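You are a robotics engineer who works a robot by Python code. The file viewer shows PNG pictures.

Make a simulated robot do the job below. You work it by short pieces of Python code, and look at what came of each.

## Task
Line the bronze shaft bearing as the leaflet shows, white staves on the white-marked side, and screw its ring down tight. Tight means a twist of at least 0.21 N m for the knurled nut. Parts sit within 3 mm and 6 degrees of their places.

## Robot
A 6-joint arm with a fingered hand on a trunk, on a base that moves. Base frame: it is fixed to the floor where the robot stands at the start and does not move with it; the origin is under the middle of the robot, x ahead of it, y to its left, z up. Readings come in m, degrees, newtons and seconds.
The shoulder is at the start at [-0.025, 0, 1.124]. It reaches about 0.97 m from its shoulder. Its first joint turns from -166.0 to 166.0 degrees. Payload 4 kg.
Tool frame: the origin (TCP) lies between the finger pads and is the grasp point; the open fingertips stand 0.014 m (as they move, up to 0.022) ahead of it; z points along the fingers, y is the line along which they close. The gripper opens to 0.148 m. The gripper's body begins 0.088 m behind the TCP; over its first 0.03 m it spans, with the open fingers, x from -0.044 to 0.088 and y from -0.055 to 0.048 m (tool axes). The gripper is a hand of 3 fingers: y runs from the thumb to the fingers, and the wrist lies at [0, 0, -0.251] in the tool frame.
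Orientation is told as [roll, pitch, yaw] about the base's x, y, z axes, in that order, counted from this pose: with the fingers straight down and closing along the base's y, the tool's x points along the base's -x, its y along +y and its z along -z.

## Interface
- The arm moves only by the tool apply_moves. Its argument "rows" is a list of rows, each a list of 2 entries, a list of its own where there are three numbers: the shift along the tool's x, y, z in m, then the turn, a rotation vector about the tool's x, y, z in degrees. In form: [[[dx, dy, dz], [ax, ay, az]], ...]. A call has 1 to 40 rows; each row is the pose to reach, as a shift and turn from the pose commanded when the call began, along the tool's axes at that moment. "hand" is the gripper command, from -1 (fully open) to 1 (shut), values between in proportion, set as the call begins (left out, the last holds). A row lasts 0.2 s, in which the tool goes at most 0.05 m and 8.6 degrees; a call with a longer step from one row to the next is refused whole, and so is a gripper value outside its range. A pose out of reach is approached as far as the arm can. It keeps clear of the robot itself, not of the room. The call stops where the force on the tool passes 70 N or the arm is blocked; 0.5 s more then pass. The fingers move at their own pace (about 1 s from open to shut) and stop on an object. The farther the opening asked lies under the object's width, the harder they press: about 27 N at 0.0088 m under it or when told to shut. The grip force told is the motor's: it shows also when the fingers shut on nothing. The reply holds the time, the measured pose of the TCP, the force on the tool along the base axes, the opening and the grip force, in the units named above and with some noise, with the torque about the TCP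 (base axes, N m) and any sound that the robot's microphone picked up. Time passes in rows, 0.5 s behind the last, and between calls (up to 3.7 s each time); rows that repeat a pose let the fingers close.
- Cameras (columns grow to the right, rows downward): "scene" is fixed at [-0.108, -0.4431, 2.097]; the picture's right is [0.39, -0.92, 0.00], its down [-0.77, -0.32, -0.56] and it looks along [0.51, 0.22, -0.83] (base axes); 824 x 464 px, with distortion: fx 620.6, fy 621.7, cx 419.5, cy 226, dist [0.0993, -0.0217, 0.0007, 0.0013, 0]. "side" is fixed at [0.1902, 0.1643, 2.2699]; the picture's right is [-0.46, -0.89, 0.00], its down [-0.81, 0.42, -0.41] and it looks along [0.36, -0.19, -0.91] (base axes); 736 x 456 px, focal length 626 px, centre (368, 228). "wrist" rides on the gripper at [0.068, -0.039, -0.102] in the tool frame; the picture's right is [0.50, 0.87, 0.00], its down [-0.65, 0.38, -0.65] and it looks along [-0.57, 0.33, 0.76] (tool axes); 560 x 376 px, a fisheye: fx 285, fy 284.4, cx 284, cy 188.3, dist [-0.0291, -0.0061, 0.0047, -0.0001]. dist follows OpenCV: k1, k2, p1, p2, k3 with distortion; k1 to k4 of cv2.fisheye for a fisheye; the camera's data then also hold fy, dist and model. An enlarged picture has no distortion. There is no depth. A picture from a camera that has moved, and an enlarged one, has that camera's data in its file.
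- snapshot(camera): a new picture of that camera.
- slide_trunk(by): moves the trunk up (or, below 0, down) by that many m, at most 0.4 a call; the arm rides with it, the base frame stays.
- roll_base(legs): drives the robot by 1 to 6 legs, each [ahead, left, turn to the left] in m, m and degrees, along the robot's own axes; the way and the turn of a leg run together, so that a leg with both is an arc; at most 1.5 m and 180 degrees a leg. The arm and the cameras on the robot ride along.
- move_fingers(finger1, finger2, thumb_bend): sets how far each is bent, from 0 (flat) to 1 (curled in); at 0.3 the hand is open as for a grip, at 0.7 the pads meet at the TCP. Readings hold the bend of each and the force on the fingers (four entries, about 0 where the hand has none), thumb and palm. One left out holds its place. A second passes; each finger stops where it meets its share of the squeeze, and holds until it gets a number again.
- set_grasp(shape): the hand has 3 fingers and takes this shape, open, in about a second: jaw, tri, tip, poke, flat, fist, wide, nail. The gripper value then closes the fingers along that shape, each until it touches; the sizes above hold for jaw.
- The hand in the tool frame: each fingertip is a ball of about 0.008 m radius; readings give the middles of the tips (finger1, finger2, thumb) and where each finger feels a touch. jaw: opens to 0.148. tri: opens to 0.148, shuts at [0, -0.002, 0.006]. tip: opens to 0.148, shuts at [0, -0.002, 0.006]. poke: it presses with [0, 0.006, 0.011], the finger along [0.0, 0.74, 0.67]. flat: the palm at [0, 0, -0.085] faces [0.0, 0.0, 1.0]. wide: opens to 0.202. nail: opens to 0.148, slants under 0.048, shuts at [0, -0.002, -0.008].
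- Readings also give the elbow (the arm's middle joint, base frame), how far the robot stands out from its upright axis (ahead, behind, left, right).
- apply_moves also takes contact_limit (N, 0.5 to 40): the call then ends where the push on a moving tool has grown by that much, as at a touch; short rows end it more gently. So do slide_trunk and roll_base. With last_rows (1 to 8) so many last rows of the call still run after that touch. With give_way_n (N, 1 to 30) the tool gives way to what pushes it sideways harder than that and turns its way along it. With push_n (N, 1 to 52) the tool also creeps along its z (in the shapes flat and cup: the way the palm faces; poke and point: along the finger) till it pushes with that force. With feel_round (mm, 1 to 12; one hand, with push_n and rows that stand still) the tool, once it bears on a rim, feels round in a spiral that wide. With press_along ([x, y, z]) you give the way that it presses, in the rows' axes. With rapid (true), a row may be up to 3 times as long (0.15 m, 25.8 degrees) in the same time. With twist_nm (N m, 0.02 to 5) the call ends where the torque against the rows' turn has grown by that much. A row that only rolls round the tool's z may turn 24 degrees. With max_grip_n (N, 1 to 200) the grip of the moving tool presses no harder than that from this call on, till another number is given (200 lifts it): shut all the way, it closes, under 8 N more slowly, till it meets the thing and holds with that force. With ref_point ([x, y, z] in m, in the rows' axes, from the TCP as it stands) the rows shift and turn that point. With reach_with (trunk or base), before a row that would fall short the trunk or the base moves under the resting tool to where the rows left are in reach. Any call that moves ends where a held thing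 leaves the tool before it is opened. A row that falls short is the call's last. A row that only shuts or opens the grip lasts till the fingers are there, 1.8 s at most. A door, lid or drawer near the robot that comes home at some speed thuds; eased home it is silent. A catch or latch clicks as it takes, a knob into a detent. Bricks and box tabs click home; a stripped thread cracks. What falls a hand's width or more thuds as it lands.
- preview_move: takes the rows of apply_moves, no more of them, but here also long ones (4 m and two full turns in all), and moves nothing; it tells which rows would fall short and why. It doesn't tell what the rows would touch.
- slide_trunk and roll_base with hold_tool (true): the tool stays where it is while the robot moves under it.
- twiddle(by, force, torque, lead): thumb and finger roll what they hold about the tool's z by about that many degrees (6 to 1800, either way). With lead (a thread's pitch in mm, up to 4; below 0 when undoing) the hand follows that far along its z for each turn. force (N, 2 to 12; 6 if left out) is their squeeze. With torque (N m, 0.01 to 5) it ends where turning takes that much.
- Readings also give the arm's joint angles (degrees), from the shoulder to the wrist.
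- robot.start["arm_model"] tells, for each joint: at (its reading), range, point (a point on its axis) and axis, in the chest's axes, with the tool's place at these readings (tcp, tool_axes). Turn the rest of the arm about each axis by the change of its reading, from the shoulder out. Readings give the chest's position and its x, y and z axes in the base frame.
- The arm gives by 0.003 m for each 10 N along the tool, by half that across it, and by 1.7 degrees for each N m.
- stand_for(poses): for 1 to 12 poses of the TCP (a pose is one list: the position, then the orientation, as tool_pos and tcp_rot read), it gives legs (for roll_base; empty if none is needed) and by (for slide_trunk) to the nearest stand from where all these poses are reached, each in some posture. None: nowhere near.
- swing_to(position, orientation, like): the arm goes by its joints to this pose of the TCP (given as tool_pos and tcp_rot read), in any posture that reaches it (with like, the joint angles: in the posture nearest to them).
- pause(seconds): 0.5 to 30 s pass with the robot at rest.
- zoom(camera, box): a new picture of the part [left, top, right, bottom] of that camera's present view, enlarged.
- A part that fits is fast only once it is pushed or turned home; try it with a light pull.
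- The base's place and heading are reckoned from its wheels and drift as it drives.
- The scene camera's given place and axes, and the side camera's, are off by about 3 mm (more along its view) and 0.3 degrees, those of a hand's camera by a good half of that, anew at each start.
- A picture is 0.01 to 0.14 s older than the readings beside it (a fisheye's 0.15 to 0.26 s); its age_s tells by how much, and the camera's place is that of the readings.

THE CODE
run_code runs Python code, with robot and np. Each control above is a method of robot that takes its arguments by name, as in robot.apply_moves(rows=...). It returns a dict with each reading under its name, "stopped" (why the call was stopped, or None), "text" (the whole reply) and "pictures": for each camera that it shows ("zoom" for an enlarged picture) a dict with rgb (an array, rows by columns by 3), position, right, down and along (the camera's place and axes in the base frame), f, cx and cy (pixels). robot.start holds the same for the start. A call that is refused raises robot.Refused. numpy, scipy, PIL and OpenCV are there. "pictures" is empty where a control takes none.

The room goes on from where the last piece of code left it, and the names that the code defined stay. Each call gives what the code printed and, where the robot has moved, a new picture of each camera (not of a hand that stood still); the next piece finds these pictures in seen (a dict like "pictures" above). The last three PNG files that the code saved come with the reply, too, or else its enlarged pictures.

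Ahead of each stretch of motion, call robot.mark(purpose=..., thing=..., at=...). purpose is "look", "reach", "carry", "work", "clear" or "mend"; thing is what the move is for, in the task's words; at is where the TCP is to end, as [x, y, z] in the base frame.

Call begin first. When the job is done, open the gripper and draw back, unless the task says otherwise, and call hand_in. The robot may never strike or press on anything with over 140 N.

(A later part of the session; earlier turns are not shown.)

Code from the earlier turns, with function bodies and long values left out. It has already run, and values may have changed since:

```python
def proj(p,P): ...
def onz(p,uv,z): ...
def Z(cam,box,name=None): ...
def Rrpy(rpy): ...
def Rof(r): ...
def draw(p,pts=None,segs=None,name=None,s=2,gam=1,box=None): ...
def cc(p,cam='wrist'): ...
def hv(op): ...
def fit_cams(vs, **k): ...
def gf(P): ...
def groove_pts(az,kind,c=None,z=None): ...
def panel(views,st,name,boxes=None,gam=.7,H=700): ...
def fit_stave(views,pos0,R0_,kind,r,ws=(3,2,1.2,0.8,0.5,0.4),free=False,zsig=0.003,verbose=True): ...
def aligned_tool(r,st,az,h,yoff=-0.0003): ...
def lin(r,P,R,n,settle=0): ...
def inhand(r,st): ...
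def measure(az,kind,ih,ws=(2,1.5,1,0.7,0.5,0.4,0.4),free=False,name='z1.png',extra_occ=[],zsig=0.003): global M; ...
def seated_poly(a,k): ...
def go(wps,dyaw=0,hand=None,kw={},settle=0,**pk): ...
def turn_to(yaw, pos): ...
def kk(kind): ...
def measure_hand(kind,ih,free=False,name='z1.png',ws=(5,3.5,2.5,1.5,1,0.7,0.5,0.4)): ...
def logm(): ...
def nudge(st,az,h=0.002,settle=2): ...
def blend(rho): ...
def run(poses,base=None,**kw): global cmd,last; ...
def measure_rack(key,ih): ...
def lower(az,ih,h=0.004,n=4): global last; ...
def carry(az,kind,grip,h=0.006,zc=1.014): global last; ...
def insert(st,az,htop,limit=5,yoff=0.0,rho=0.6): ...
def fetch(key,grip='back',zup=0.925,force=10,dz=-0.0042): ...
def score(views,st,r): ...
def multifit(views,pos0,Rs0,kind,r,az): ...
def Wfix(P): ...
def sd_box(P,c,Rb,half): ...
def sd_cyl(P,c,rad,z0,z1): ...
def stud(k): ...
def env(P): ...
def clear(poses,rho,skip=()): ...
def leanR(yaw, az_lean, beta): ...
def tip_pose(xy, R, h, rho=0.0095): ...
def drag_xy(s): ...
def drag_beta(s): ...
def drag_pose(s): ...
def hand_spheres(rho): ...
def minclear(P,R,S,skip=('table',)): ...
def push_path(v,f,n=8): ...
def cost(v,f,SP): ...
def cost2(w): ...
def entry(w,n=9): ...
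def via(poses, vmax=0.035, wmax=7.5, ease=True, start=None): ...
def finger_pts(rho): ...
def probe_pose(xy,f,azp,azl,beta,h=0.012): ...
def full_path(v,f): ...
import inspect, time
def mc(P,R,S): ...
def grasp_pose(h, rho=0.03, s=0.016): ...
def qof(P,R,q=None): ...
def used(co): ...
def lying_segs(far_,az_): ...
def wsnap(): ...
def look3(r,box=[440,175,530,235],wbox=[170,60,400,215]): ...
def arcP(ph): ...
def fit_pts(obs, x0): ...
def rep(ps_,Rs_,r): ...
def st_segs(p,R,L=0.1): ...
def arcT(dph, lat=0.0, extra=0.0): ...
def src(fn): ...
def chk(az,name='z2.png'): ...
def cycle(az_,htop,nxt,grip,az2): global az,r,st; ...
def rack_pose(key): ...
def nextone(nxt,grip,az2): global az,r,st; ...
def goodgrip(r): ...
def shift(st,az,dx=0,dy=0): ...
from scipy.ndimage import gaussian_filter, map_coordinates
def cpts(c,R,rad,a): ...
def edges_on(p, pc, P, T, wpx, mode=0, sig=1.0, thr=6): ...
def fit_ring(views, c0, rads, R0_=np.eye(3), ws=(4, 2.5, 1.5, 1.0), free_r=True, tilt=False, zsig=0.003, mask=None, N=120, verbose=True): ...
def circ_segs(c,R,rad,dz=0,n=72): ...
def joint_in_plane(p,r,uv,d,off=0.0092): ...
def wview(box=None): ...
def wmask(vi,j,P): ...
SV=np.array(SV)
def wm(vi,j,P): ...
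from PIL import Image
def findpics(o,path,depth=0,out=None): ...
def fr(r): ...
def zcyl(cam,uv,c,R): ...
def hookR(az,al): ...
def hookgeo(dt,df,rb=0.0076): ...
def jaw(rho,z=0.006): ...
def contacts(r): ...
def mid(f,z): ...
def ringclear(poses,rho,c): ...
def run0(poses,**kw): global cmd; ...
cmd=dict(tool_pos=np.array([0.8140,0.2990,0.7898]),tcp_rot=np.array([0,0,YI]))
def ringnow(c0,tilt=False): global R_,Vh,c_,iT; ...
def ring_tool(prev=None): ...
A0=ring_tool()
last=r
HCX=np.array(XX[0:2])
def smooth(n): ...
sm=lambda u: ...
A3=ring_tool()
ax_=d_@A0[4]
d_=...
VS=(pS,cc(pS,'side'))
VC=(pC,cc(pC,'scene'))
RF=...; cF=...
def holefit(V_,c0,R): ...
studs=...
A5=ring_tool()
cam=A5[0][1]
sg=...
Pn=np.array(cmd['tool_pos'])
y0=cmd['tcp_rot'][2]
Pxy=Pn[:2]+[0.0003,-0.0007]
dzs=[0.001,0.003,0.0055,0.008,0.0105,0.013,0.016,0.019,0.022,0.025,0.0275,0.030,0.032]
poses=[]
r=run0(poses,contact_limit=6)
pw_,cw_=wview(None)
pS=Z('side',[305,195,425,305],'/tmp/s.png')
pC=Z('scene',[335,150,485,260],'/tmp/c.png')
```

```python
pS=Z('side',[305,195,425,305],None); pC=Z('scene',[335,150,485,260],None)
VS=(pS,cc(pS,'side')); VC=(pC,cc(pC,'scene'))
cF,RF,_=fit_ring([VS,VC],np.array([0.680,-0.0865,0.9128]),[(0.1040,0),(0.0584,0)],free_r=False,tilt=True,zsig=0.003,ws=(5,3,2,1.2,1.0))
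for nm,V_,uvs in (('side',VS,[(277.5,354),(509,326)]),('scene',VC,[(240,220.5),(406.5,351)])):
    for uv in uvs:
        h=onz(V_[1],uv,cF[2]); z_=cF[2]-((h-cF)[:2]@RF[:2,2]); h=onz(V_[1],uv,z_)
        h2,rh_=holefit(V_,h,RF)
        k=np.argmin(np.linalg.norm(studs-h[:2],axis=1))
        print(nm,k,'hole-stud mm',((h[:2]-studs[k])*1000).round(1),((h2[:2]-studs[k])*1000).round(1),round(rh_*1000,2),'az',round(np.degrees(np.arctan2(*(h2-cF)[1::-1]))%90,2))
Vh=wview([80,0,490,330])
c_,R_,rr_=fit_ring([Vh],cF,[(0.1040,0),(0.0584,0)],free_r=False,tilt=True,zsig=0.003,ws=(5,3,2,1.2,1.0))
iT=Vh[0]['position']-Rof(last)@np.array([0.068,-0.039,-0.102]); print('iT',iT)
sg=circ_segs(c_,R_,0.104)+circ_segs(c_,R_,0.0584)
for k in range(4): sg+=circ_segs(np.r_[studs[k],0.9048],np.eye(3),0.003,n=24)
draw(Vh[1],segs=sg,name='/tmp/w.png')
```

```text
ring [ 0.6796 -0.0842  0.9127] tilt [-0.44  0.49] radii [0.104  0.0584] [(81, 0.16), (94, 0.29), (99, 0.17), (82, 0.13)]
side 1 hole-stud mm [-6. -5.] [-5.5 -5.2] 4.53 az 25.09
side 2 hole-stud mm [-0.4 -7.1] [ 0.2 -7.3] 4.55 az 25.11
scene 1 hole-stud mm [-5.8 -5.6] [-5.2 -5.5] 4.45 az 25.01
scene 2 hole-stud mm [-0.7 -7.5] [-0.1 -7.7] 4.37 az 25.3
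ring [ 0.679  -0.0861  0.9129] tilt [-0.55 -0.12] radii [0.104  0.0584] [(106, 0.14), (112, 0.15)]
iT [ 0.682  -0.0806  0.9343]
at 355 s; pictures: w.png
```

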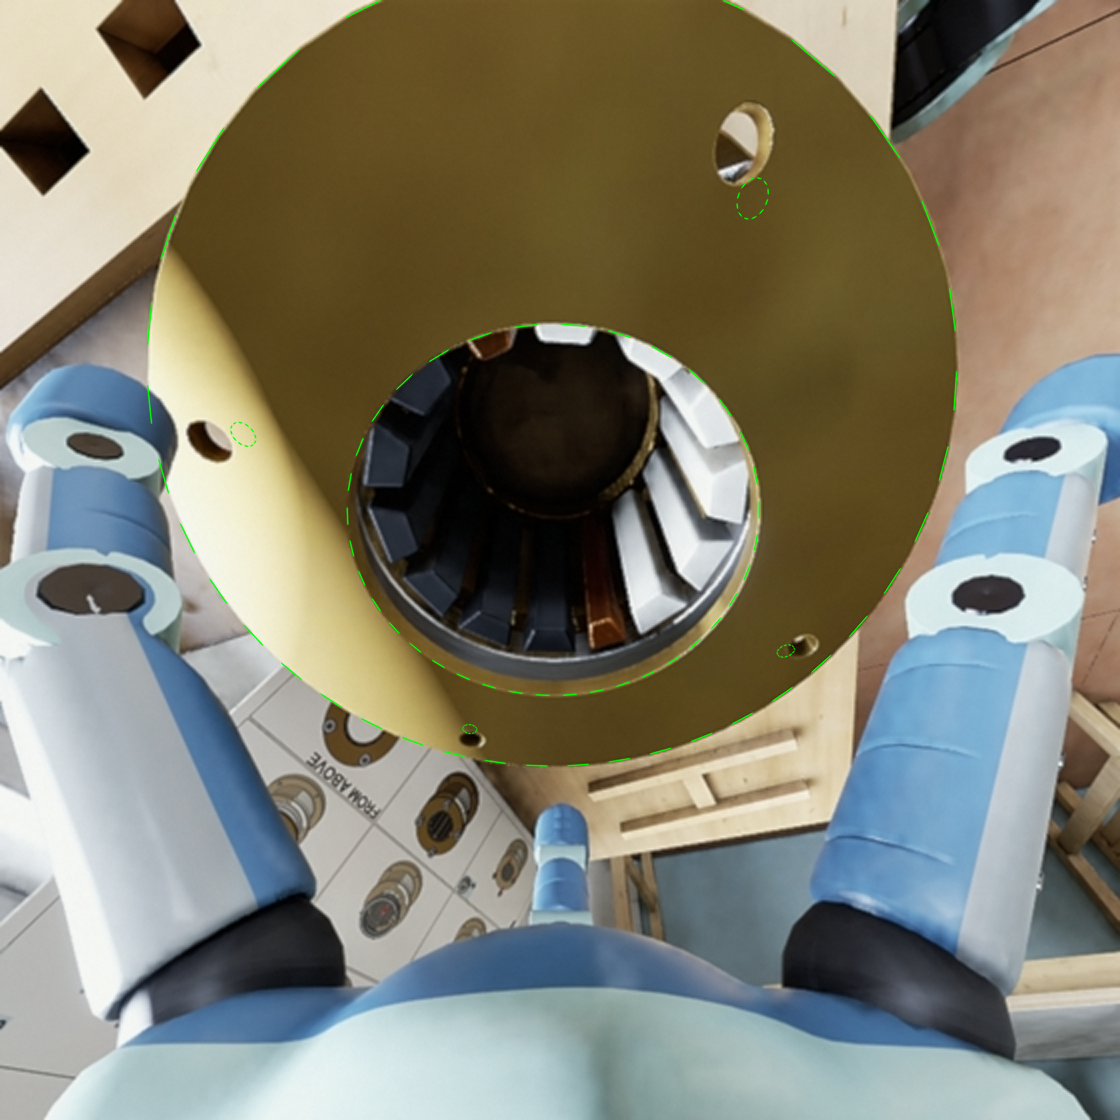

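```python
Cr=np.array([0.6795,-0.0848]); y0=16.0; R6=Rrpy([0,0,y0])
robot.mark(purpose='mend',thing='bronze ring',at=[0.6795,-0.0848,0.910])
Pn=np.array(cmd['tool_pos'])
zs=[0.9375,0.939,0.9385,0.935,0.929,0.922,0.916,0.912,0.9102]
poses=[(np.r_[Pn[:2]+(Cr-Pn[:2])*min(1,(i+1)/4),z_],R6) for i,z_ in enumerate(zs)]
r=run(poses,base=cmd,hand=hv(0.056)); fr(r); contacts(r)
ringnow([0.679,-0.086,0.9129],tilt=True)
```

```text
off cmd [ 0.7  -2.4  13.   -3.   -1.89 -0.53]
t 356.8 pos [0.6802, -0.0872, 0.9232] [-3.4, -1.0, 15.5] F [-2.2, -2.7, 35.2] mean None T [-1.83, -0.58, -0.16] op 0.0698 grip 15.4 ff [0.1, 0.1, 0.0, 0.0, 33.9, 0.0]
  rho [0.0353 0.0351 0.0498] z [0.0055 0.0056 0.0058] touch [None, None, (0.055, 0.013)] stopped None
f1 no touch [ 0.6461 -0.0789  0.9161]
f2 no touch [ 0.705  -0.0624  0.9171]
th tip [ 0.6941 -0.1353  0.9204] touch [ 0.6982 -0.1399  0.9135] elev -48.0 len 9.2
ring [ 0.6807 -0.0859  0.9135] tilt [-0.71 -0.28] radii [0.104  0.0584] [(106, 0.13), (94, 0.15)]
ring-TCP (mm) [ -0.9   1.7 -11.5] iT [ 0.6817 -0.0877  0.925 ]
at 357 s; pictures: scene, wrist, side, w2.png
```

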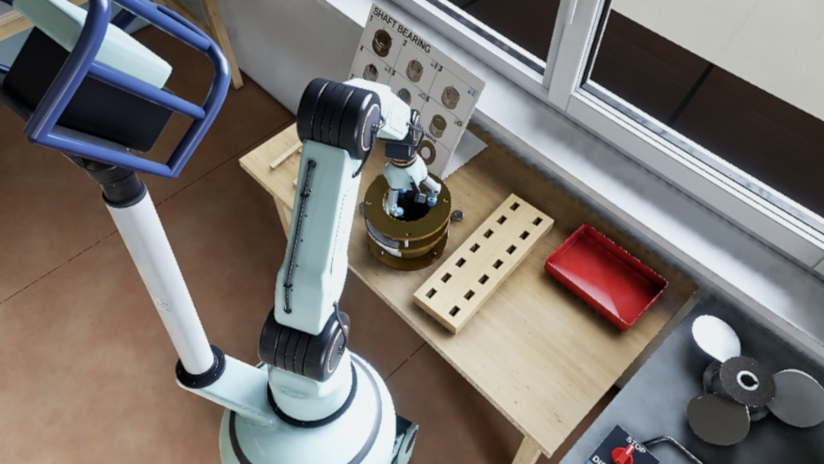

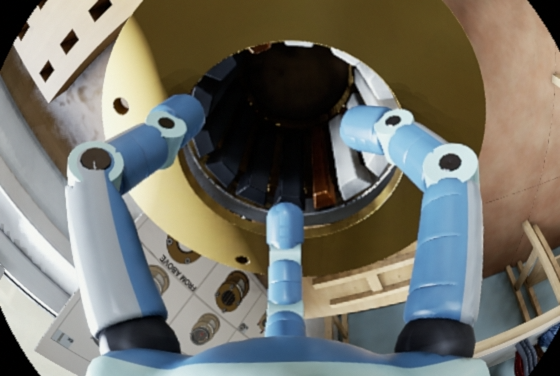

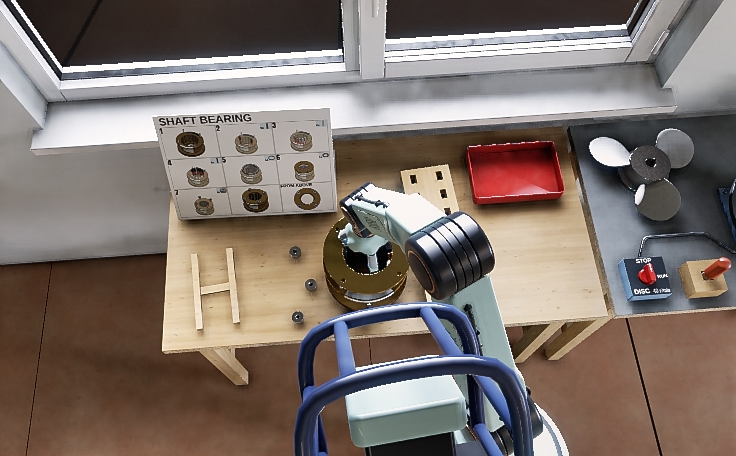

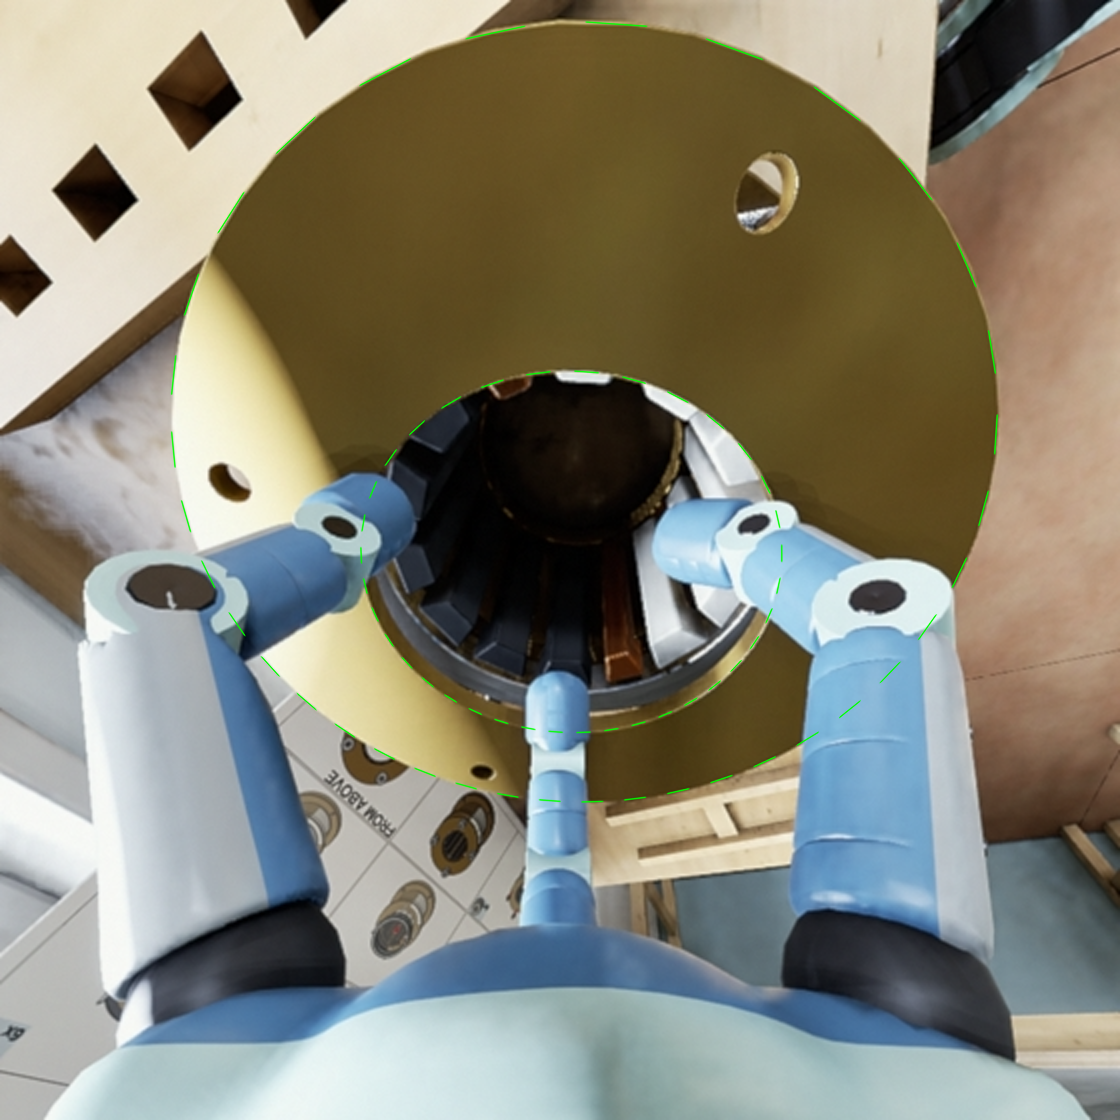

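```python
cmd=dict(tool_pos=np.r_[Cr,0.9102],tcp_rot=np.array([0,0,y0]))
poses=[(np.r_[Cr,z_],R6) for z_ in (0.917,0.924,0.928,0.929)]
r=run0(poses,hand=hv(0.050)); fr(r); contacts(r)
```

```text
off cmd [-0.5  -0.8   0.5   0.03 -0.1   0.1 ]
t 359.0 pos [0.679, -0.0856, 0.9295] [0.0, -0.1, 16.1] F [-0.4, 0.6, 0.0] mean None T [0.0, 0.02, 0.0] op 0.0491 grip 0.0 ff [0.0, 0.0, 0.1, 0.0, 0.1, 0.0]
  rho [0.0325 0.0323 0.0331] z [0.0067 0.0061 0.0057] touch [] stopped None
f1 no touch [ 0.6474 -0.0782  0.9228]
f2 no touch [ 0.7018 -0.0627  0.9234]
th no touch [ 0.6883 -0.1174  0.9238]
at 359 s; pictures: scene, wrist, side
```

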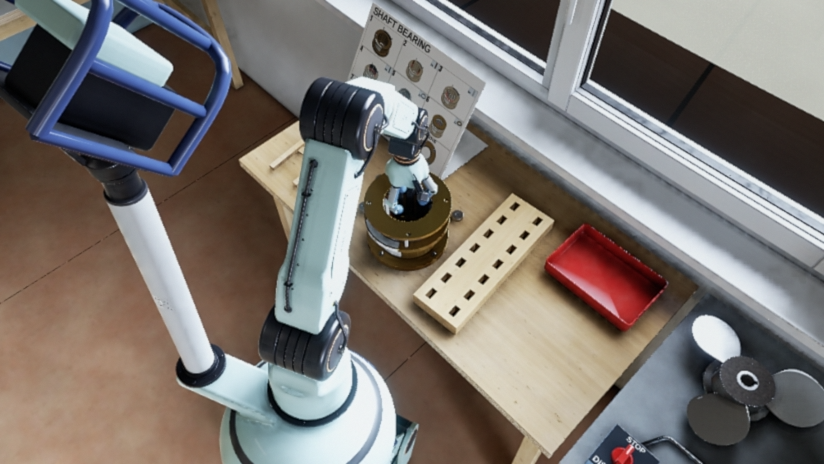

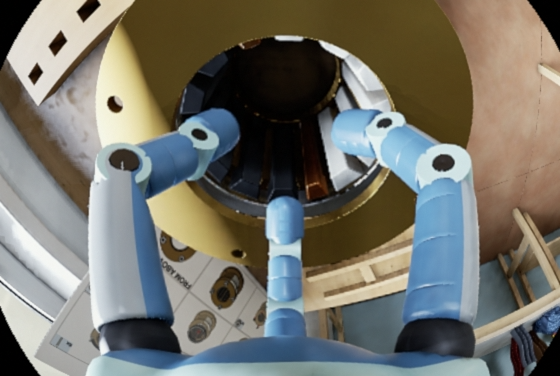

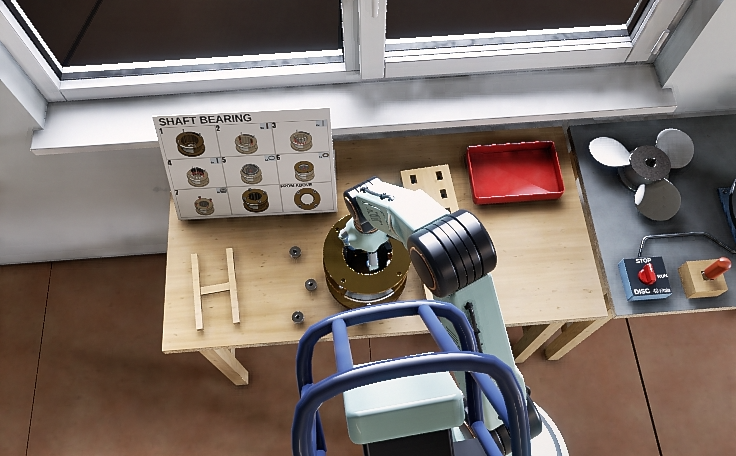

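```python
poses=[(np.r_[Cr,z_],R6) for z_ in (0.925,0.920,0.915,0.912,0.9102)]
r=run(poses,base=cmd,contact_limit=8); fr(r); contacts(r)
ringnow([0.679,-0.086,0.9129],tilt=True)
def fixedring(c0):
    global VS,VC,cF,RF
    pS=Z('side',[305,195,425,305],'/tmp/s.png'); pC=Z('scene',[335,150,485,260],'/tmp/c.png')
    VS=(pS,cc(pS,'side')); VC=(pC,cc(pC,'scene'))
    cF,RF,_=fit_ring([VS,VC],np.array(c0),[(0.1040,0),(0.0584,0)],free_r=False,tilt=True,zsig=0.003,ws=(5,3,2,1.2,1.0))
def holes_az(V_,c,R,az0,ks):
    out=[]
    for k in ks:
        a=np.radians(az0+90*k); h=c+R@np.array([0.0913*np.cos(a),0.0913*np.sin(a),0])
        h2,rh_=holefit(V_,h,R); d=R.T@(h2-c)
        out.append((k,round(float(np.degrees(np.arctan2(d[1],d[0]))%90),2),round(float(np.hypot(d[0],d[1])),4),round(rh_*1000,2)))
    return out
fixedring([0.6796,-0.0842,0.9127])
print(holes_az(VS,cF,RF,25.1,(0,1,2)),holes_az(VC,cF,RF,25.1,(1,2,3)),holes_az(Vh,c_,R_,25.1,(2,3,0)))
```

```text
off cmd [-1.6   1.1   0.4   0.03 -0.1   0.1 ]
t 360.5 pos [0.6779, -0.0837, 0.9106] [0.0, -0.1, 16.1] F [0.0, -0.2, -0.1] mean None T [0.04, 0.03, 0.02] op 0.0499 grip 0.1 ff [0.0, 0.1, 0.0, 0.0, 0.1, 0.0]
  rho [0.0325 0.0326 0.0331] z [0.0067 0.006  0.0057] touch [] stopped None
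f1 no touch [ 0.6463 -0.0763  0.9039]
f2 no touch [ 0.6999 -0.0597  0.9046]
th no touch [ 0.6872 -0.1155  0.9049]
ring [ 0.6788 -0.0855  0.9119] tilt [-0.37 -0.1 ] radii [0.104  0.0584] [(86, 0.12), (91, 0.13)]
ring-TCP (mm) [ 0.4 -1.4  2.4] iT [ 0.6784 -0.0841  0.9095]
ring [ 0.6795 -0.0842  0.9127] tilt [-0.45  0.52] radii [0.104  0.0584] [(77, 0.15), (90, 0.39), (108, 0.17), (87, 0.13)]
[(0, 24.77, 0.0911, np.float64(5.15)), (1, 25.06, 0.0907, np.float64(4.54)), (2, 25.12, 0.0916, np.float64(4.51))] [(1, 24.8, 0.0913, np.float64(4.89)), (2, 25.35, 0.092, np.float64(4.41)), (3, 24.62, 0.0909, np.float64(5.19))] [(2, 25.04, 0.0913, np.float64(5.09)), (3, 24.77, 0.0915, np.float64(4.88)), (0, 24.35, 0.0911, np.float64(4.28))]
at 360 s; pictures: scene, wrist, side, w2.png, s.png, c.png
```

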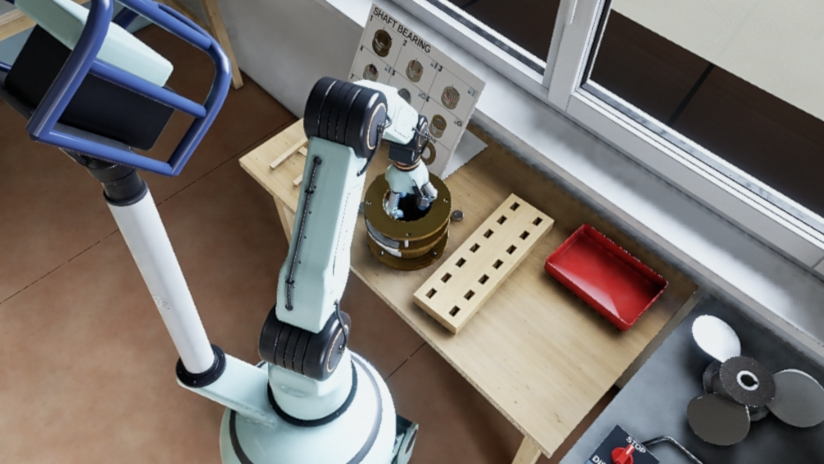

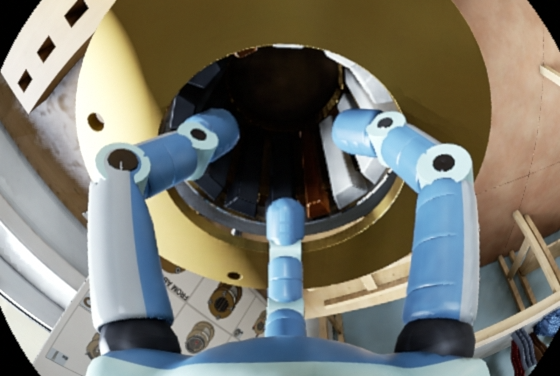

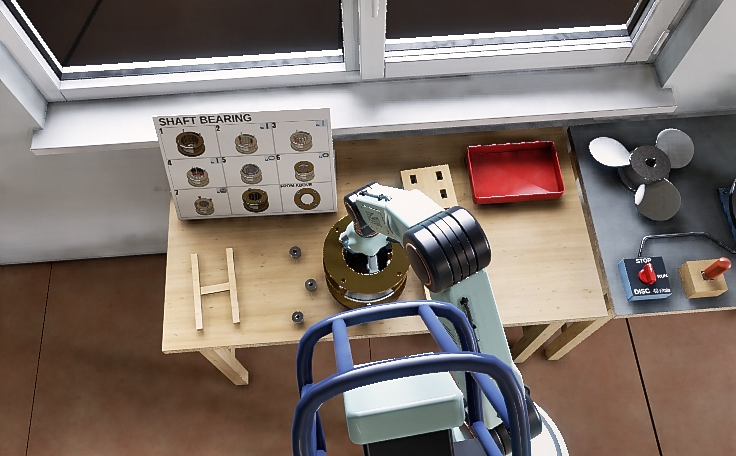

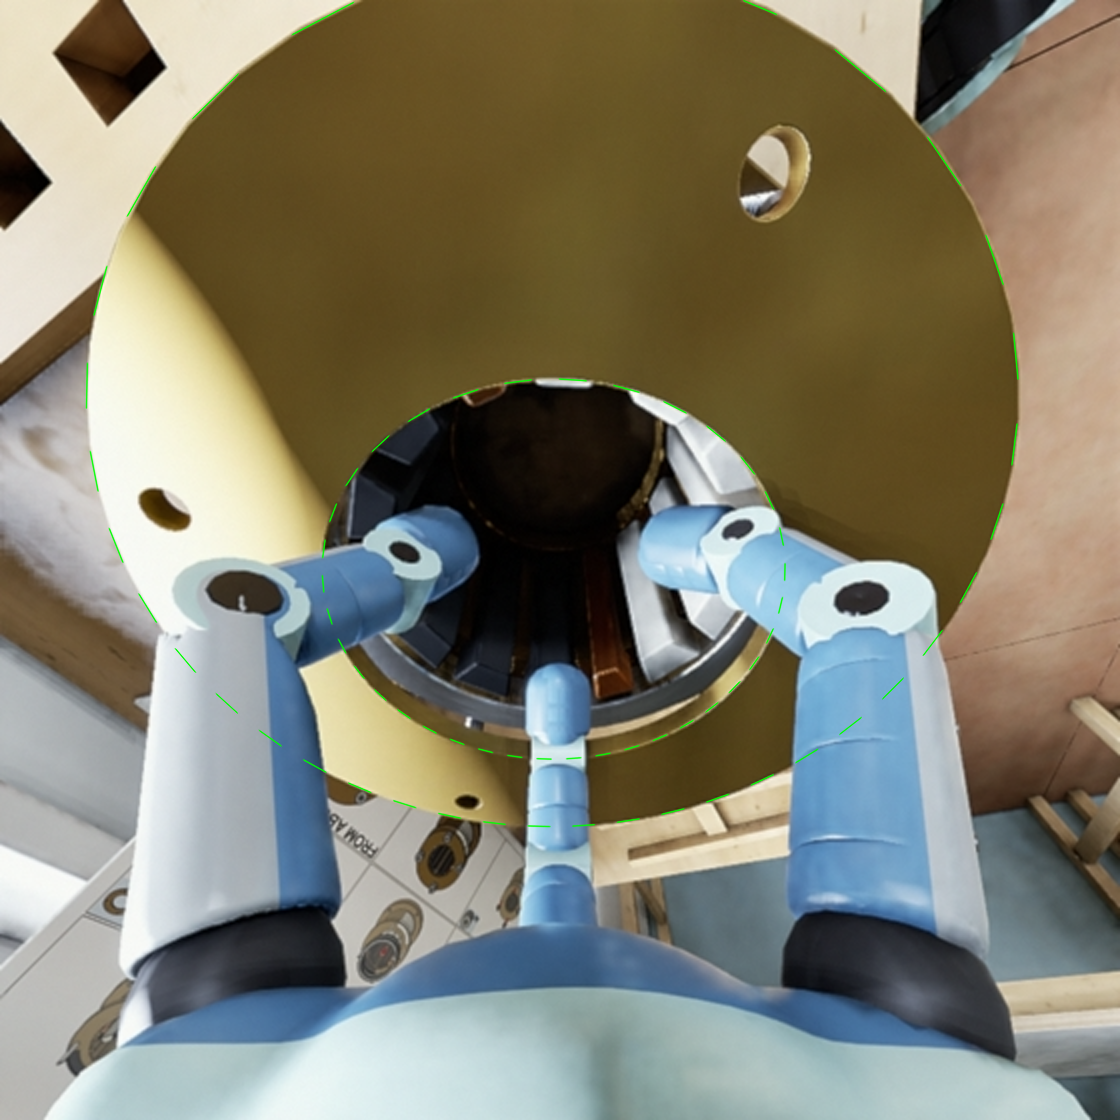

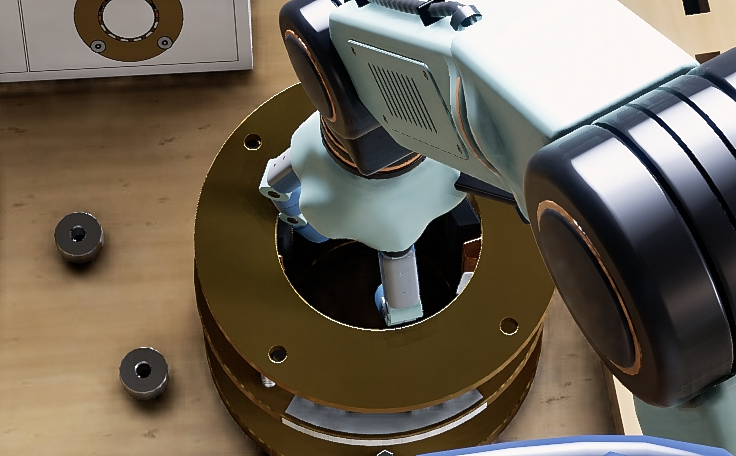

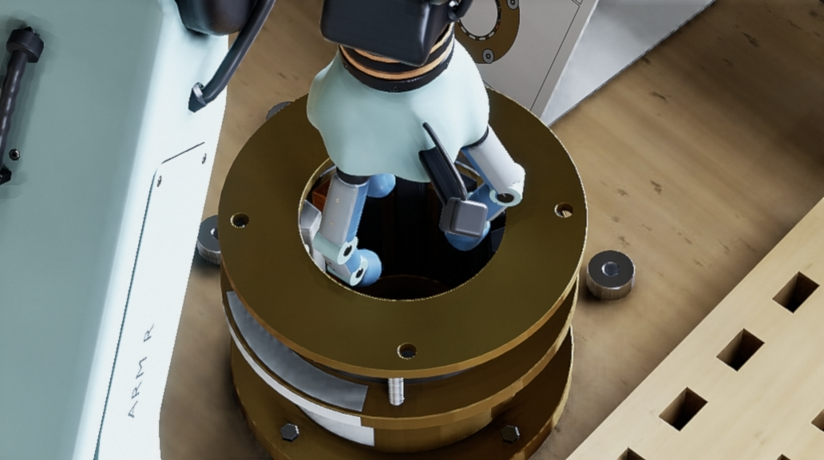

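```python
Pn=np.array(cmd['tool_pos']); Pn[2]=0.9102; 
r=run0([(Pn+[0.0003,0,0.0002],R6),(Pn+[0.0005,0,0.0004],R6)],hand=hv(0.074)); fr(r)
ft=np.array(r['fingertips']); rho_=np.hypot(ft[:,0],ft[:,1])
if rho_.max()-rho_.min()<0.006:
    Pn=np.array(cmd['tool_pos'])
    r=run0([(Pn+[0,0,d],R6) for d in (0.0004,0.001,0.0018,0.0026,0.0034,0.004,0.004)],hand=-1.0); fr(r); contacts(r)
    ringnow([0.679,-0.086,0.9125],tilt=True)
    fixedring([0.6796,-0.0842,0.9127])
    print(holes_az(VS,cF,RF,25.1,(0,1,2)),holes_az(VC,cF,RF,25.1,(1,2,3)),holes_az(Vh,c_,R_,25.1,(2,3,0)))
```

```text
off cmd [ 1.74 -1.56  0.9   0.37 -0.21 -0.1 ]
t 362.0 pos [0.6815, -0.0862, 0.9115] [0.3, -0.3, 15.9] F [3.0, -5.2, 5.5] mean None T [0.1, 0.03, -0.04] op 0.0719 grip 0.1 ff [7.2, 6.4, 0.0, 0.1, 0.0, 0.0]
  rho [0.0425 0.042  0.045 ] z [0.0066 0.0055 0.006 ] touch [(0.0579, -0.0023), (0.0582, -0.0034), None] stopped None
off cmd [ 3.04 -0.27  2.9   0.53 -0.79 -0.9 ]
t 369.1 pos [0.6828, -0.0849, 0.9175] [0.3, -0.9, 15.1] F [2.9, -3.4, 10.5] mean None T [0.34, -0.31, -0.53] op 0.131 grip 0.1 ff [40.1, 38.3, 0.1, 0.1, 44.7, 0.0]
  rho [0.0528 0.0498 0.0455] z [0.015  0.016  0.0105] touch [(0.0612, 0.0039), (0.0579, 0.0077), (0.055, 0.0043)] stopped None
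f1 tip [ 0.6318 -0.0716  0.9019] touch [ 0.6235 -0.0698  0.9129] elev 52.2 len 13.9
f2 tip [ 0.7164 -0.0478  0.9023] touch [ 0.7211 -0.0414  0.9107] elev 46.8 len 11.6
th tip [ 0.6948 -0.1287  0.9068] touch [ 0.6982 -0.1377  0.9129] elev 32.8 len 11.4
ring [ 0.6794 -0.0835  0.9137] tilt [-0.29 -0.24] radii [0.104  0.0584] [(87, 0.13), (96, 0.15)]
ring-TCP (mm) [-3.7  1.7 -5. ] iT [ 0.6831 -0.0852  0.9187]
ring [ 0.6784 -0.0825  0.9125] tilt [-0.44  0.44] radii [0.104  0.0584] [(88, 0.14), (84, 0.25), (103, 0.15), (86, 0.15)]
[(0, 25.64, 0.0917, np.float64(4.55)), (1, 26.39, 0.0905, np.float64(4.58)), (2, 26.14, 0.092, np.float64(5.11))] [(1, 26.0, 0.0912, np.float64(4.77)), (2, 26.13, 0.0918, np.float64(4.99)), (3, 25.77, 0.0912, np.float64(4.97))] [(2, 26.28, 0.0913, np.float64(5.06)), (3, 25.89, 0.0914, np.float64(4.86)), (0, 25.47, 0.0911, np.float64(4.12))]
at 371 s; pictures: scene, wrist, side, w2.png, s.png, c.png
```

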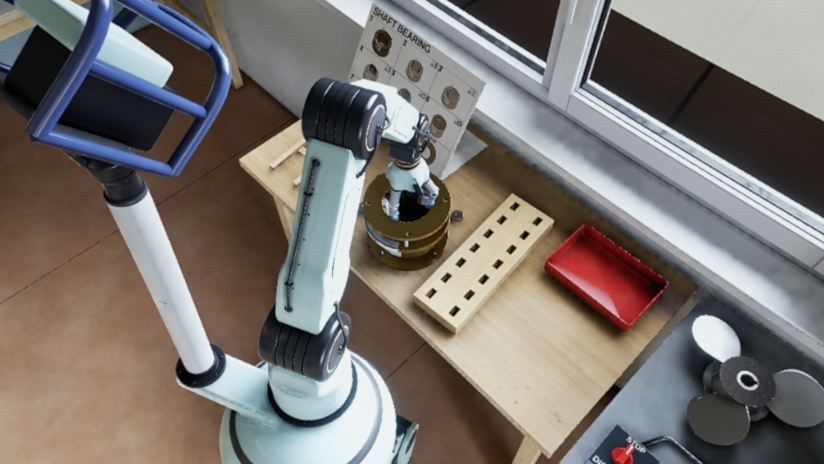

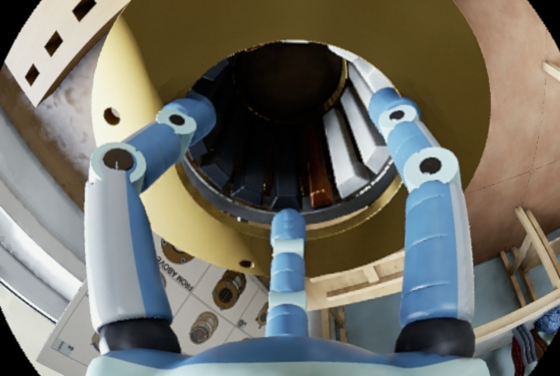

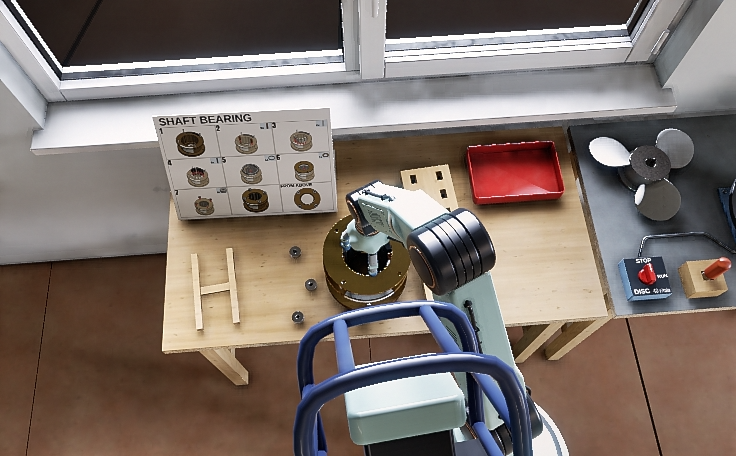

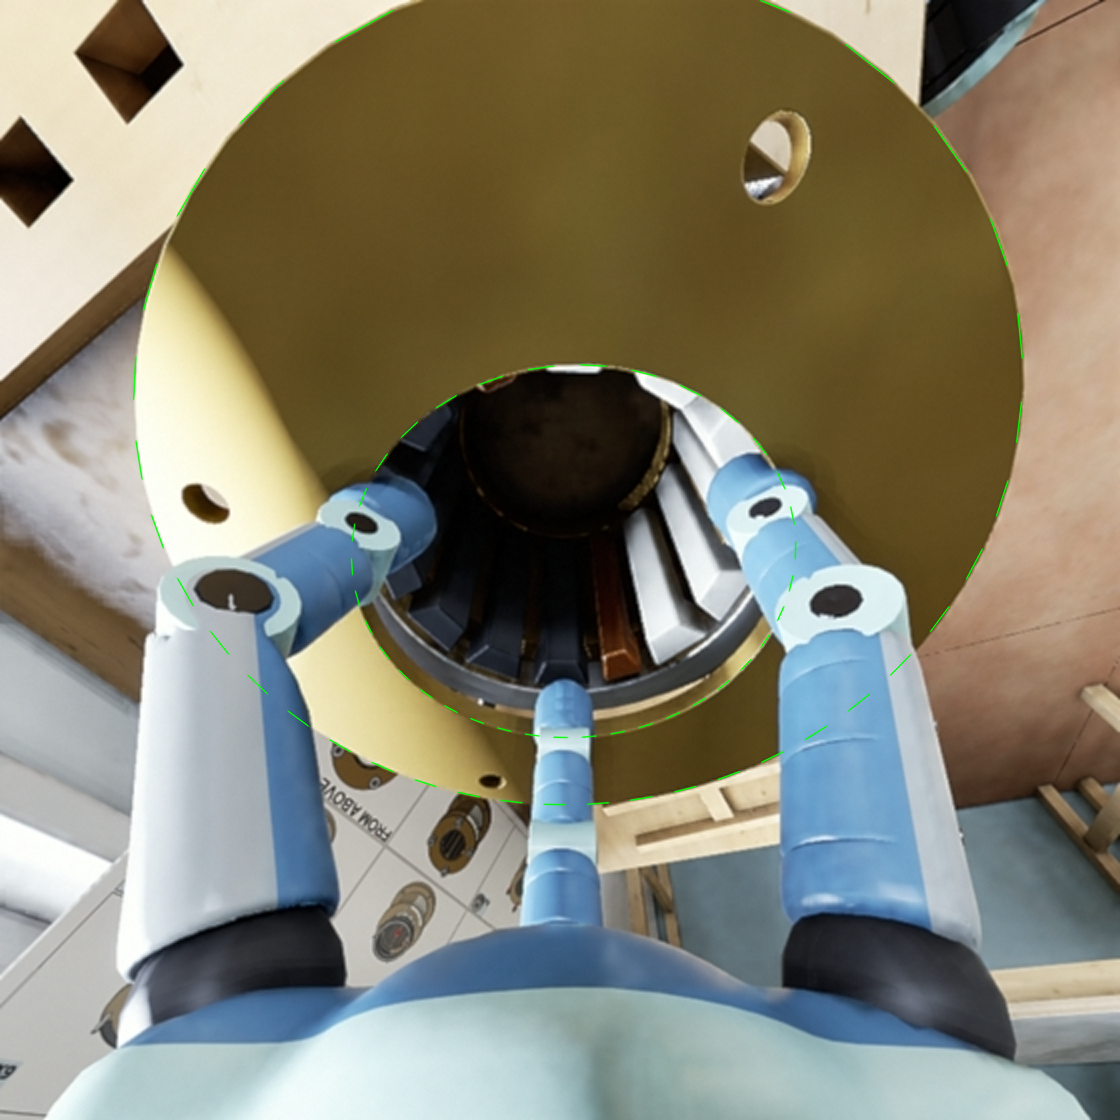

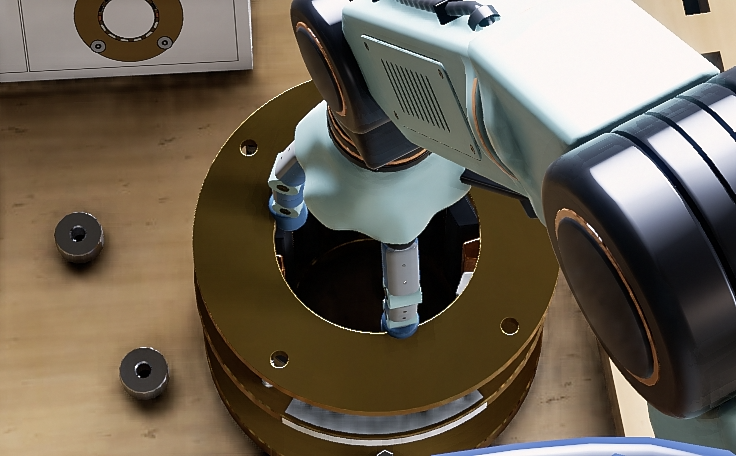

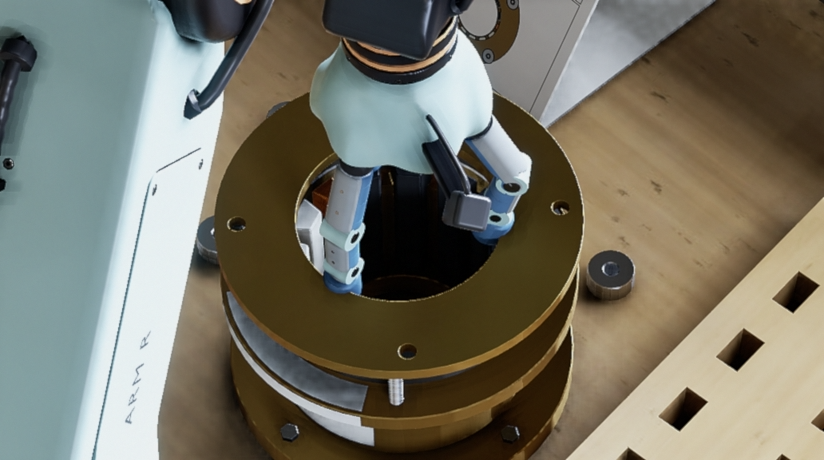

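```python
def holescore(V_,c,R,ks,azs):
    g=gaussian_filter(V_[0]['rgb'].astype(float),(0.7,0.7,0)); a=np.linspace(0,2*np.pi,40,endpoint=False)
    out=np.zeros((len(ks),len(azs)))
    for j,k in enumerate(ks):
        A_=np.radians(azs+90*k)
        hc_=np.stack([0.0913*np.cos(A_),0.0913*np.sin(A_),0*A_],1)
        vals=[]
        for rad in (0.0046,0.0060):
            pts=(hc_[:,None,:]+rad*np.stack([np.cos(a),np.sin(a),0*a],1)[None]).reshape(-1,3)@R.T+c
            uv=proj(V_[1],pts)
            vals.append(np.stack([map_coordinates(g[...,ch],[uv[:,1],uv[:,0]],order=1,mode='nearest') for ch in range(3)],-1).reshape(len(azs),40,3))
        d=np.sqrt(np.abs(vals[0]-vals[1]).sum(-1)).mean(1)-0.5*np.sqrt(np.abs(vals[1]-np.median(vals[1],axis=1,keepdims=True)).sum(-1)).mean(1)
        out[j]=d
    return out
def ringpose(c0):
    fixedring(c0)
    azs=np.arange(16,32,0.05)
    s1=holescore(VS,cF,RF,(0,1,2),azs); s2=holescore(VC,cF,RF,(1,2,3),azs)
    S_=np.r_[s1,s2]; each=azs[S_.argmax(1)]
    az=azs[S_.sum(0).argmax()]
    print('az',round(az,2),each.round(2),'centre off mm',((cF[:2]-HCX)*1000).round(1),'top',cF[2].round(4))
    return cF.copy(),az,each
t0=time.time(); out=ringpose([0.6795,-0.0815,0.9127]); print(time.time()-t0)
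```

```text
ring [ 0.6783 -0.0825  0.9126] tilt [-0.46  0.41] radii [0.104  0.0584] [(78, 0.1), (88, 0.32), (102, 0.18), (84, 0.16)]
az 26.15 [26.15 26.7  26.05 26.3  26.15 26.05] centre off mm [-2.7 -1.2] top 0.9126
5.539205074310303
at 373 s; pictures: s.png, c.png
```

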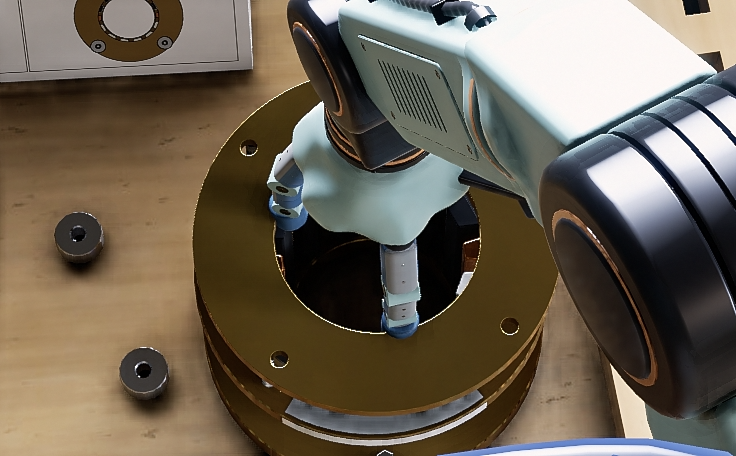

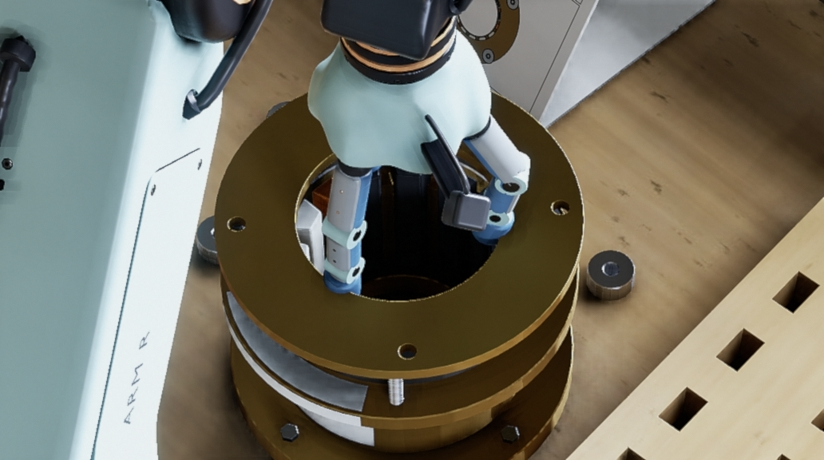

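```python
robot.mark(purpose='carry',thing='bronze ring',at=[0.682,-0.0815,0.902])
Pn=np.array(cmd['tool_pos']); print(cmd)
Pt_=np.array([0.6828,-0.0825,0.9283]); dy=-5.0
poses=[(np.r_[Pn[:2]+(Pt_[:2]-Pn[:2])*g,Pn[2]+(Pt_[2]-Pn[2])*f],Rrpy([0,0,16.0+dy*g])) for f,g in ((0.12,0.05),(0.35,0.15),(0.6,0.35),(0.82,0.6),(0.95,0.85),(1,1),(1,1))]
r=run0(poses); fr(r); contacts(r)
c,az,each=ringpose([0.6810,-0.0814,r['tool_pos'][2]-0.0065])
e=HCX-c[:2]; ea=22.16-az
ok=(r['wrist_force'][2]<-11) and np.linalg.norm(e)<0.006 and abs(ea)<3.5 and np.median(np.abs(each-az))<0.4
print('ok',ok,e,ea)
if ok:
    Pn=np.array(cmd['tool_pos']); y1=cmd['tcp_rot'][2]
    dzs=[0.0002,0.0006,0.0018,0.0035,0.0055,0.008,0.011,0.014,0.017,0.0195,0.022,0.024,0.026]
    poses=[(np.r_[Pn[:2]+e*min(1,(i+1)/2),Pn[2]-d],Rrpy([0,0,y1+ea*min(1,(i+1)/2)])) for i,d in enumerate(dzs)]
    r=run0(poses,contact_limit=7); fr(r); contacts(r); print(cmd)
    c,az,each=ringpose([0.6810,-0.0814,r['tool_pos'][2]-0.0065])
```

```text
{'tool_pos': array([ 0.6798, -0.0846,  0.9146]), 'tcp_rot': array([ 0.,  0., 16.])}
off cmd [-0.5  -0.9  -4.5   0.32  0.47  0.2 ]
t 374.6 pos [0.6823, -0.0834, 0.9238] [0.4, 0.4, 11.2] F [0.5, -0.6, -12.4] mean None T [0.13, 0.09, 0.07] op 0.1315 grip 0.0 ff [35.4, 34.5, 0.0, 0.0, 37.0, 0.1]
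  rho [0.0514 0.0482 0.0505] z [0.0141 0.0152 0.0085] touch [(0.0587, 0.0139), (0.0575, 0.009), (0.0575, 0.0094)] stopped None
f1 tip [ 0.6335 -0.0667  0.9102] touch [ 0.6251 -0.0694  0.9104] elev 1.6 len 8.9
f2 tip [ 0.7177 -0.0508  0.9085] touch [ 0.7238 -0.0436  0.9147] elev 33.4 len 11.2
th tip [ 0.6924 -0.1328  0.9149] touch [ 0.6971 -0.1389  0.914 ] elev -7.2 len 7.7
ring [ 0.6815 -0.0816  0.9141] tilt [-1.06 -0.65] radii [0.104  0.0584] [(76, 0.15), (85, 0.29), (102, 0.18), (86, 0.16)]
az 23.75 [23.75 24.3  23.6  23.9  23.85 23.55] centre off mm [ 0.4 -0.2] top 0.9141
ok True [-0.0004  0.0002] -1.59000000000011
off cmd [ 1.14 -0.49 -2.9   0.57 -0.41 -0.01]
t 379.3 pos [0.6835, -0.0828, 0.8994] [0.5, -0.5, 9.4] F [-1.3, 0.5, -6.6] mean None T [0.23, -0.14, -0.1] op 0.1321 grip 0.1 ff [33.5, 42.8, 0.0, 0.0, 38.0, 0.0]
  rho [0.0492 0.0494 0.0505] z [0.0135 0.0148 0.0085] touch [(0.0571, 0.0138), (0.0573, 0.0143), (0.0584, 0.0099)] stopped None
f1 tip [ 0.6377 -0.0647  0.8858] touch [ 0.6289 -0.0663  0.8854] elev -2.4 len 9.0
f2 tip [ 0.7227 -0.0524  0.8852] touch [ 0.7261 -0.0443  0.8858] elev 4.0 len 8.8
th tip [ 0.6922 -0.1325  0.8905] touch [ 0.6965 -0.1397  0.889 ] elev -9.8 len 8.5
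{'tool_pos': array([ 0.6824, -0.0823,  0.9023]), 'tcp_rot': array([0.  , 0.  , 9.41])}
ring [ 0.6823 -0.0813  0.8892] tilt [-0.81 -0.99] radii [0.104  0.0584] [(77, 0.14), (89, 0.26), (101, 0.13), (87, 0.16)]
az 22.15 [22.05 22.3  22.05 22.35 21.8  22.45] centre off mm [1.3 0.1] top 0.8892
at 380 s; pictures: scene, wrist, side, s.png, c.png
```

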